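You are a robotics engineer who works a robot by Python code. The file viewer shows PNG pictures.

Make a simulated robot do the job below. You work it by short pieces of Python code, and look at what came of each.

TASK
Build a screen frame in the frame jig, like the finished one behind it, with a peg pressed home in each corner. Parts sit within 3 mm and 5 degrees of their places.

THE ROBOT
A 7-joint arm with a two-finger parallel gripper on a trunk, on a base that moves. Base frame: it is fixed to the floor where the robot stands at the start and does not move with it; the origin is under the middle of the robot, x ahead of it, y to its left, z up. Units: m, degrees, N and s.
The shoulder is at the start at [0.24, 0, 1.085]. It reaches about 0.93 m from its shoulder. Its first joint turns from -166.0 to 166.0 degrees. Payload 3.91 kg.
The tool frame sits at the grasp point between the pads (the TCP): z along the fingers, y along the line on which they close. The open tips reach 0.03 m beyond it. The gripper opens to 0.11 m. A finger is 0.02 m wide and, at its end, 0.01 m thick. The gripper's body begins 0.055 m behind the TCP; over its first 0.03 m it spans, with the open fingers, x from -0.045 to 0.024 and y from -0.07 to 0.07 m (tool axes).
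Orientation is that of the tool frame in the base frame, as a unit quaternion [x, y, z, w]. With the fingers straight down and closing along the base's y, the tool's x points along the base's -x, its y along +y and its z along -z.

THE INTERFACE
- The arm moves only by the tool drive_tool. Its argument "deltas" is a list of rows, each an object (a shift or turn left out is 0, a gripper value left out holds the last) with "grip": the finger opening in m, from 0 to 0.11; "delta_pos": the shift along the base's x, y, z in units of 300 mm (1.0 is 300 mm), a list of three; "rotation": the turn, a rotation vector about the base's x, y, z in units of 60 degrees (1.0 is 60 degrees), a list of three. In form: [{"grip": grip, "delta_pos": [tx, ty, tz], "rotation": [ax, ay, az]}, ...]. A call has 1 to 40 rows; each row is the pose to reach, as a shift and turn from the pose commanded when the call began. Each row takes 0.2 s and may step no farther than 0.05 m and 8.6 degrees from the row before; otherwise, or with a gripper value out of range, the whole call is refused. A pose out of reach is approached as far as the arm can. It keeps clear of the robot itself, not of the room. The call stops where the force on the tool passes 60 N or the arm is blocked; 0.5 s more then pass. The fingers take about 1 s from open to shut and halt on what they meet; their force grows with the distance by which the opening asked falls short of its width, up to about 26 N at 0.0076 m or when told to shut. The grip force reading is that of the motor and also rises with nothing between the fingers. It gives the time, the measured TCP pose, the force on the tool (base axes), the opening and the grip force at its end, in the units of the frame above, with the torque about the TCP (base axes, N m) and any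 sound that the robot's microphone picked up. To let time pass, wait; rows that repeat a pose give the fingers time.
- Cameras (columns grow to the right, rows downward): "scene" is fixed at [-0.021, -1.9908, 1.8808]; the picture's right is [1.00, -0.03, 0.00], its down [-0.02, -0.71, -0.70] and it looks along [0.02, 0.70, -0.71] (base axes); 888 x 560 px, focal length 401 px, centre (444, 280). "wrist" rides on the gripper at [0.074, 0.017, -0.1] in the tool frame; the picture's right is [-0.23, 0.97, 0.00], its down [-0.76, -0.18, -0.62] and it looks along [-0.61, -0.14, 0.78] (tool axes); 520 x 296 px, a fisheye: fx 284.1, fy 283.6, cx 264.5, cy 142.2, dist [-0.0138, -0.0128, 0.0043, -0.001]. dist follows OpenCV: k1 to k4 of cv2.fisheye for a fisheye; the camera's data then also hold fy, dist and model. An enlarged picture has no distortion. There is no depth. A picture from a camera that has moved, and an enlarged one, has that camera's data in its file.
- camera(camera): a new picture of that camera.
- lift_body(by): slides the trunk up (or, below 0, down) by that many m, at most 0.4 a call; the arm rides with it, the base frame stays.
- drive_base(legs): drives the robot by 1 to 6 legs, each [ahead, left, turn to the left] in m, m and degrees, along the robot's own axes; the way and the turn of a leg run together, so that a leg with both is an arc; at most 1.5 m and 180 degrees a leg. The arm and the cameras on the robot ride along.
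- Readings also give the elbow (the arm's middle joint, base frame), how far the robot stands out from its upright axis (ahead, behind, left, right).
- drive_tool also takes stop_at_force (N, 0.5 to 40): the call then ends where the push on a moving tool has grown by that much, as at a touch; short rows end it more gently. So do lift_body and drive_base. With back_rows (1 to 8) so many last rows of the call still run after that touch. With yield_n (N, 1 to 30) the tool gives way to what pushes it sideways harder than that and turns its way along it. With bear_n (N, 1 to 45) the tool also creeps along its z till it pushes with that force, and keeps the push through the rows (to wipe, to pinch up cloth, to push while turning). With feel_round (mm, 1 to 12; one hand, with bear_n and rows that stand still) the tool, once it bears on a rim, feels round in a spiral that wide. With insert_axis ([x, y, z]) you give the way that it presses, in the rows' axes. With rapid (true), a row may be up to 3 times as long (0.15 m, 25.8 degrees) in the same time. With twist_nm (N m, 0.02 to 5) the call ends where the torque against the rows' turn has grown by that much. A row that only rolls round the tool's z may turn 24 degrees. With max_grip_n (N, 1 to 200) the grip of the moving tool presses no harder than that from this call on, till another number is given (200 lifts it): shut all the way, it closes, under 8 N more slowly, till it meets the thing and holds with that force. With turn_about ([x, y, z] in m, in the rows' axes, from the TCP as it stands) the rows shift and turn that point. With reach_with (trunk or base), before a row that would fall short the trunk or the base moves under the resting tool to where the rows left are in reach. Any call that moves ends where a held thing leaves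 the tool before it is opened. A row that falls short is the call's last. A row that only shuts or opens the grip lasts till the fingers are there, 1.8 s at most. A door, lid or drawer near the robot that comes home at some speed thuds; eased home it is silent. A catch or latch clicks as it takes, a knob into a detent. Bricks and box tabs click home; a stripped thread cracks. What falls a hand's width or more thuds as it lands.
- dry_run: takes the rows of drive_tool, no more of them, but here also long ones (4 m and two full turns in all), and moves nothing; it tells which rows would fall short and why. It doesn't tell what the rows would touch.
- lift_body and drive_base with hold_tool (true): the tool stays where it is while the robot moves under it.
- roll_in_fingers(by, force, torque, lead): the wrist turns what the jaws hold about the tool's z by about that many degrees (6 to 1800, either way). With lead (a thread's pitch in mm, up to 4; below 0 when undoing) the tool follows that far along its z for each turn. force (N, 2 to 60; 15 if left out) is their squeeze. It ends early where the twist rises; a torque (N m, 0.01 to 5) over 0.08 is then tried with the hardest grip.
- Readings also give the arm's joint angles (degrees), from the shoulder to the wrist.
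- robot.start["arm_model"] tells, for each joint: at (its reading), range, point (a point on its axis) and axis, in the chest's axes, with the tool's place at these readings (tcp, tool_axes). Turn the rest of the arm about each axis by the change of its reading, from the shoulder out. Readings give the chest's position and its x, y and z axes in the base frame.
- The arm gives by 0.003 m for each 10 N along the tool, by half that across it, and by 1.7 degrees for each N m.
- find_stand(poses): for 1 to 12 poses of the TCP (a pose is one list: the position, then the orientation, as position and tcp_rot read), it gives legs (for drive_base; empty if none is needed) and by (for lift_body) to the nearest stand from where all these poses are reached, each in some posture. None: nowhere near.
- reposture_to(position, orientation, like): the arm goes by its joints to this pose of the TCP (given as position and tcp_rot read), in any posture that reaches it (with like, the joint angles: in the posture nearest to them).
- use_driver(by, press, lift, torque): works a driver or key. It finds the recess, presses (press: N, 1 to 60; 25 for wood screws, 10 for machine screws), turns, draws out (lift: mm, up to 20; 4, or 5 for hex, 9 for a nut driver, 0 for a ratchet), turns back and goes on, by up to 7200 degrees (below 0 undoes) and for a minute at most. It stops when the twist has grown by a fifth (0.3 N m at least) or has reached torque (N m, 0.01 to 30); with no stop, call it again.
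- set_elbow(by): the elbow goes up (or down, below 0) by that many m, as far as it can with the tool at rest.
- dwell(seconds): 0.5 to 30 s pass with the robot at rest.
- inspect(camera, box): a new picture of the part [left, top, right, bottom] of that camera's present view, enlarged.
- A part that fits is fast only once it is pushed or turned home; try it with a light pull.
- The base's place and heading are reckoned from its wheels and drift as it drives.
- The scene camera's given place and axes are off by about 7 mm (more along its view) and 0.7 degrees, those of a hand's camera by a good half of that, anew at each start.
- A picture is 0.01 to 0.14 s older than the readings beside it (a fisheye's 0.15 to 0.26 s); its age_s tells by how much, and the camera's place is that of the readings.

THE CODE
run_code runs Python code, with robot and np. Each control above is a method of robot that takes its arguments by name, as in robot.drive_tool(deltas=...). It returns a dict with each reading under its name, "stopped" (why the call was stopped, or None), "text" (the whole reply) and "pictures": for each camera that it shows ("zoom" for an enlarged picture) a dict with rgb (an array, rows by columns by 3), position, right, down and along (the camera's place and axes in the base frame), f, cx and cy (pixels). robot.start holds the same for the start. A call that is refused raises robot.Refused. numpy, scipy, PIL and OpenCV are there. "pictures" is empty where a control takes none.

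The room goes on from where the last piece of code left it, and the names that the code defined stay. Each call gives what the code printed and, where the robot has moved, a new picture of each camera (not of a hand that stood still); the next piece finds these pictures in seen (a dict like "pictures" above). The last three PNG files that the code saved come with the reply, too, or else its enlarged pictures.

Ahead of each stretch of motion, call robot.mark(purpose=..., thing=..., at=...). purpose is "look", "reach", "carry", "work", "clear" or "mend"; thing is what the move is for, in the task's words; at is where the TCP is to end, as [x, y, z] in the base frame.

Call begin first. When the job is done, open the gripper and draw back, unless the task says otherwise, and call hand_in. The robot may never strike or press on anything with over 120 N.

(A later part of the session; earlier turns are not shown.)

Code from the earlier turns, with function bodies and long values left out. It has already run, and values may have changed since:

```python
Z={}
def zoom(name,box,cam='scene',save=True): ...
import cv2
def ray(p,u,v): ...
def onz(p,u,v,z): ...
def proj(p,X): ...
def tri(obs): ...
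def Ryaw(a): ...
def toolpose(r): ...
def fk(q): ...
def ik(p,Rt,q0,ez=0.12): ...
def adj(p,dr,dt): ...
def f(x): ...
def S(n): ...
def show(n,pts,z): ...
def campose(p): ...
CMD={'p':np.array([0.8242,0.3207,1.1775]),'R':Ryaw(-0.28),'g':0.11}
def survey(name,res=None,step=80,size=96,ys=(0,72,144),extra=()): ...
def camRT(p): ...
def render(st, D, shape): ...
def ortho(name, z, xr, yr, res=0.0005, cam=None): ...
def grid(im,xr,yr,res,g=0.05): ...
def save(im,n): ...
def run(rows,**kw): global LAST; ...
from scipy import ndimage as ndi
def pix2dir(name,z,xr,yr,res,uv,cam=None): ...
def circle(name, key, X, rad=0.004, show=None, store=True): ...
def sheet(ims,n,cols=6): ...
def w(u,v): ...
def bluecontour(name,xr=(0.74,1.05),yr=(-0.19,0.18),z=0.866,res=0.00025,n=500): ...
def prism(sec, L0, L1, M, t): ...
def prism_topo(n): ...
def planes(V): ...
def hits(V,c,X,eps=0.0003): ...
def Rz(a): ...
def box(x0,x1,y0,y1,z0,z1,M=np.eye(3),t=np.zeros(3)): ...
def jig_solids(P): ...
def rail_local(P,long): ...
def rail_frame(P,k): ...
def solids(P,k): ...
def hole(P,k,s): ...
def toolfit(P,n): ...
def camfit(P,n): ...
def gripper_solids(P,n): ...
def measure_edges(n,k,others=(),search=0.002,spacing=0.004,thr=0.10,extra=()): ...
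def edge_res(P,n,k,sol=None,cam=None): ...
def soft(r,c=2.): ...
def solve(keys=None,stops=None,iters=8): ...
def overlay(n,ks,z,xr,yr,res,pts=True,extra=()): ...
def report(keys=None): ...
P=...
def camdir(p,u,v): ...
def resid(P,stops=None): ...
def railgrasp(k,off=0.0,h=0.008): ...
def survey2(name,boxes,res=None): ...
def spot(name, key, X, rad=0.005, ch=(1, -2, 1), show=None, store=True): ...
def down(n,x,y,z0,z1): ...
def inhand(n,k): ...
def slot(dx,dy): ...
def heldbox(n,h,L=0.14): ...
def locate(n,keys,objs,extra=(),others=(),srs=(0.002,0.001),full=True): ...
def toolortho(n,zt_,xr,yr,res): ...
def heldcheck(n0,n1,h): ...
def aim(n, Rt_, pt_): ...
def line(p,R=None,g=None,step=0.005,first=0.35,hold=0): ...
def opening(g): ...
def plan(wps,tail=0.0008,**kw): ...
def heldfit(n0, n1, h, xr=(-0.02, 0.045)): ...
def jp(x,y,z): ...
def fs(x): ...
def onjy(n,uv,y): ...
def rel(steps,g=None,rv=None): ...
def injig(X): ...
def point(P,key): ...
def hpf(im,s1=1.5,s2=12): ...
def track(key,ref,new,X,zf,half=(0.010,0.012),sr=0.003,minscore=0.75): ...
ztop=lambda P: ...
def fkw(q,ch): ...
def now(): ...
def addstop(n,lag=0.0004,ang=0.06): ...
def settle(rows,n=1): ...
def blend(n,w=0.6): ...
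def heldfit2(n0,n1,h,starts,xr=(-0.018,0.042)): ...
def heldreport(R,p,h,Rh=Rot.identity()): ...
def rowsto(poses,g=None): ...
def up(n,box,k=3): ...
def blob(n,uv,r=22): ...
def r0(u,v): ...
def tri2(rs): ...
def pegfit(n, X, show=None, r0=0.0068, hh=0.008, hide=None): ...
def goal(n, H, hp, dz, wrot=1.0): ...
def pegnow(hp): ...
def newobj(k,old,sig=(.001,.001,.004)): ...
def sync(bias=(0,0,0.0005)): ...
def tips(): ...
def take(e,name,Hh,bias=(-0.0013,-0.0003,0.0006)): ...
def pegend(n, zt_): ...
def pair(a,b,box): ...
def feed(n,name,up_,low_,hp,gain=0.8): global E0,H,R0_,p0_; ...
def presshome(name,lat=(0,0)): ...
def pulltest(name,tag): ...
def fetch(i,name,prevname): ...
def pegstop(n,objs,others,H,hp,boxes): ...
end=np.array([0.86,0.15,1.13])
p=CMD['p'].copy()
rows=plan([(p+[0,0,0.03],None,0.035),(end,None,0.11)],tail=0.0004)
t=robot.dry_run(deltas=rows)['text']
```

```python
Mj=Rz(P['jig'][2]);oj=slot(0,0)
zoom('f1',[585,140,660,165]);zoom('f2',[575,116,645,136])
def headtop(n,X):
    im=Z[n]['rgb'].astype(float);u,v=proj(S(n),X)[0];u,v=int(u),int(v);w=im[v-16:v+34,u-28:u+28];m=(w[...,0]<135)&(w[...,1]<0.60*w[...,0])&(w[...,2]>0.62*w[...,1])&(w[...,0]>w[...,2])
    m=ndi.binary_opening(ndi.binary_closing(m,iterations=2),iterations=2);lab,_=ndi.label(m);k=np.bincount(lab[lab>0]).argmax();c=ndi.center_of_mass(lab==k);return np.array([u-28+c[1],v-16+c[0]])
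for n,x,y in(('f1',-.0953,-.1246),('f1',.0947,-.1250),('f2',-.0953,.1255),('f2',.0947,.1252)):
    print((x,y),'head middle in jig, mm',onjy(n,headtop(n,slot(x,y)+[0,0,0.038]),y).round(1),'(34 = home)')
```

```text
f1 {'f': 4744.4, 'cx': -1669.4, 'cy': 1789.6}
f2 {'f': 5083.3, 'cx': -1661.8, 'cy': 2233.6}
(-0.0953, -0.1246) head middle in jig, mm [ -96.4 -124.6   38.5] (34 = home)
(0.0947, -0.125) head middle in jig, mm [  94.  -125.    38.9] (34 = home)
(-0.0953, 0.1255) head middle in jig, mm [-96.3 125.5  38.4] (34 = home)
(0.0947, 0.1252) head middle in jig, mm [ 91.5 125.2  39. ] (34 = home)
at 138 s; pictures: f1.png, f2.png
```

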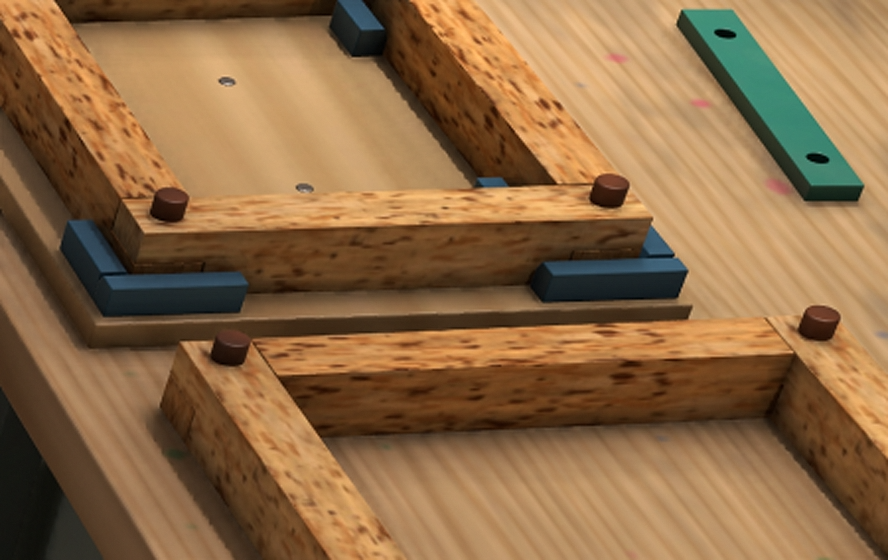

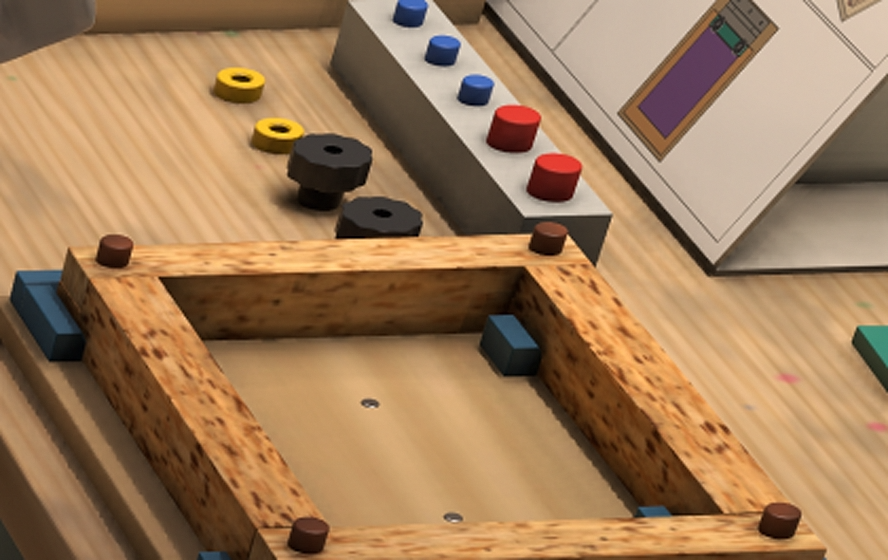

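```python
ims=[]
def outl(n,X):
    a=np.linspace(0,2*np.pi,40);im=cv2.resize(Z[n]['rgb'],None,fx=5,fy=5,interpolation=cv2.INTER_CUBIC)
    for dz in(0,0.008):
        U=proj(S(n),X+np.c_[0.007*np.cos(a),0.007*np.sin(a),np.full(40,dz)]);cv2.polylines(im,[(U*5*16).astype(np.int32)],True,(0,255,0),1,cv2.LINE_AA,4)
    u,v=(proj(S(n),X+[0,0,0.004])[0]*5).astype(int);ims.append(im[v-150:v+150,u-150:u+150])
for n,x,y in(('f1',-.0953,-.1246),('f1',.0947,-.1250),('f2',-.0953,.1255),('f2',.0947,.1252)): outl(n,slot(x,y)+[0,0,0.03])
Xm=np.array([1.0569,-0.2160,P['zt'][0]+0.03]);Xm[:2]=pegfit('p1a',[1.0563,-0.2168,0.886])[0][:2];outl('f1',Xm)
o,d=ray(S('f1'),*headtop('f1',Xm+[0,0,0.008]));print('finished frame, same measure, mm over the bench:',((o+d*(Xm[1]-o[1])/d[1])[2]-P['zt'][0])*1000)
save(np.hstack(ims),'c')
```

```text
finished frame, same measure, mm over the bench: 39.42614395908839
at 138 s; pictures: c.png
```

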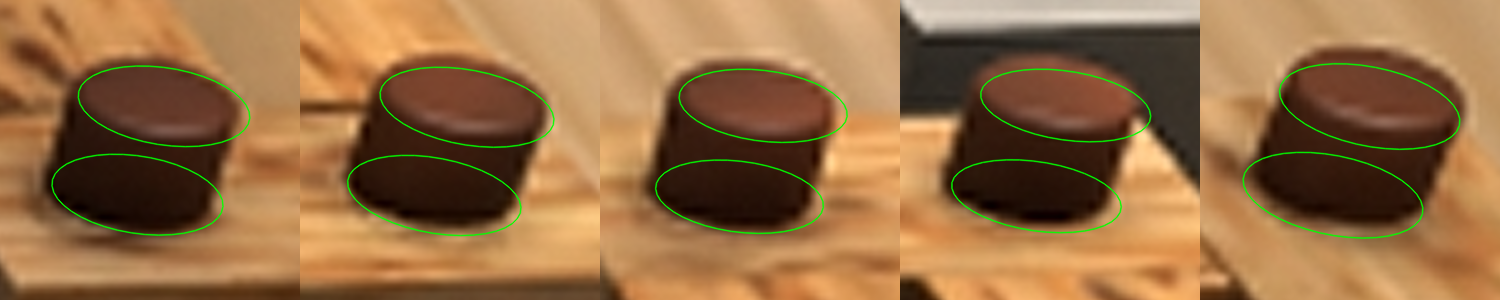

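Request:
hand_in()

```text
Handed in.
```

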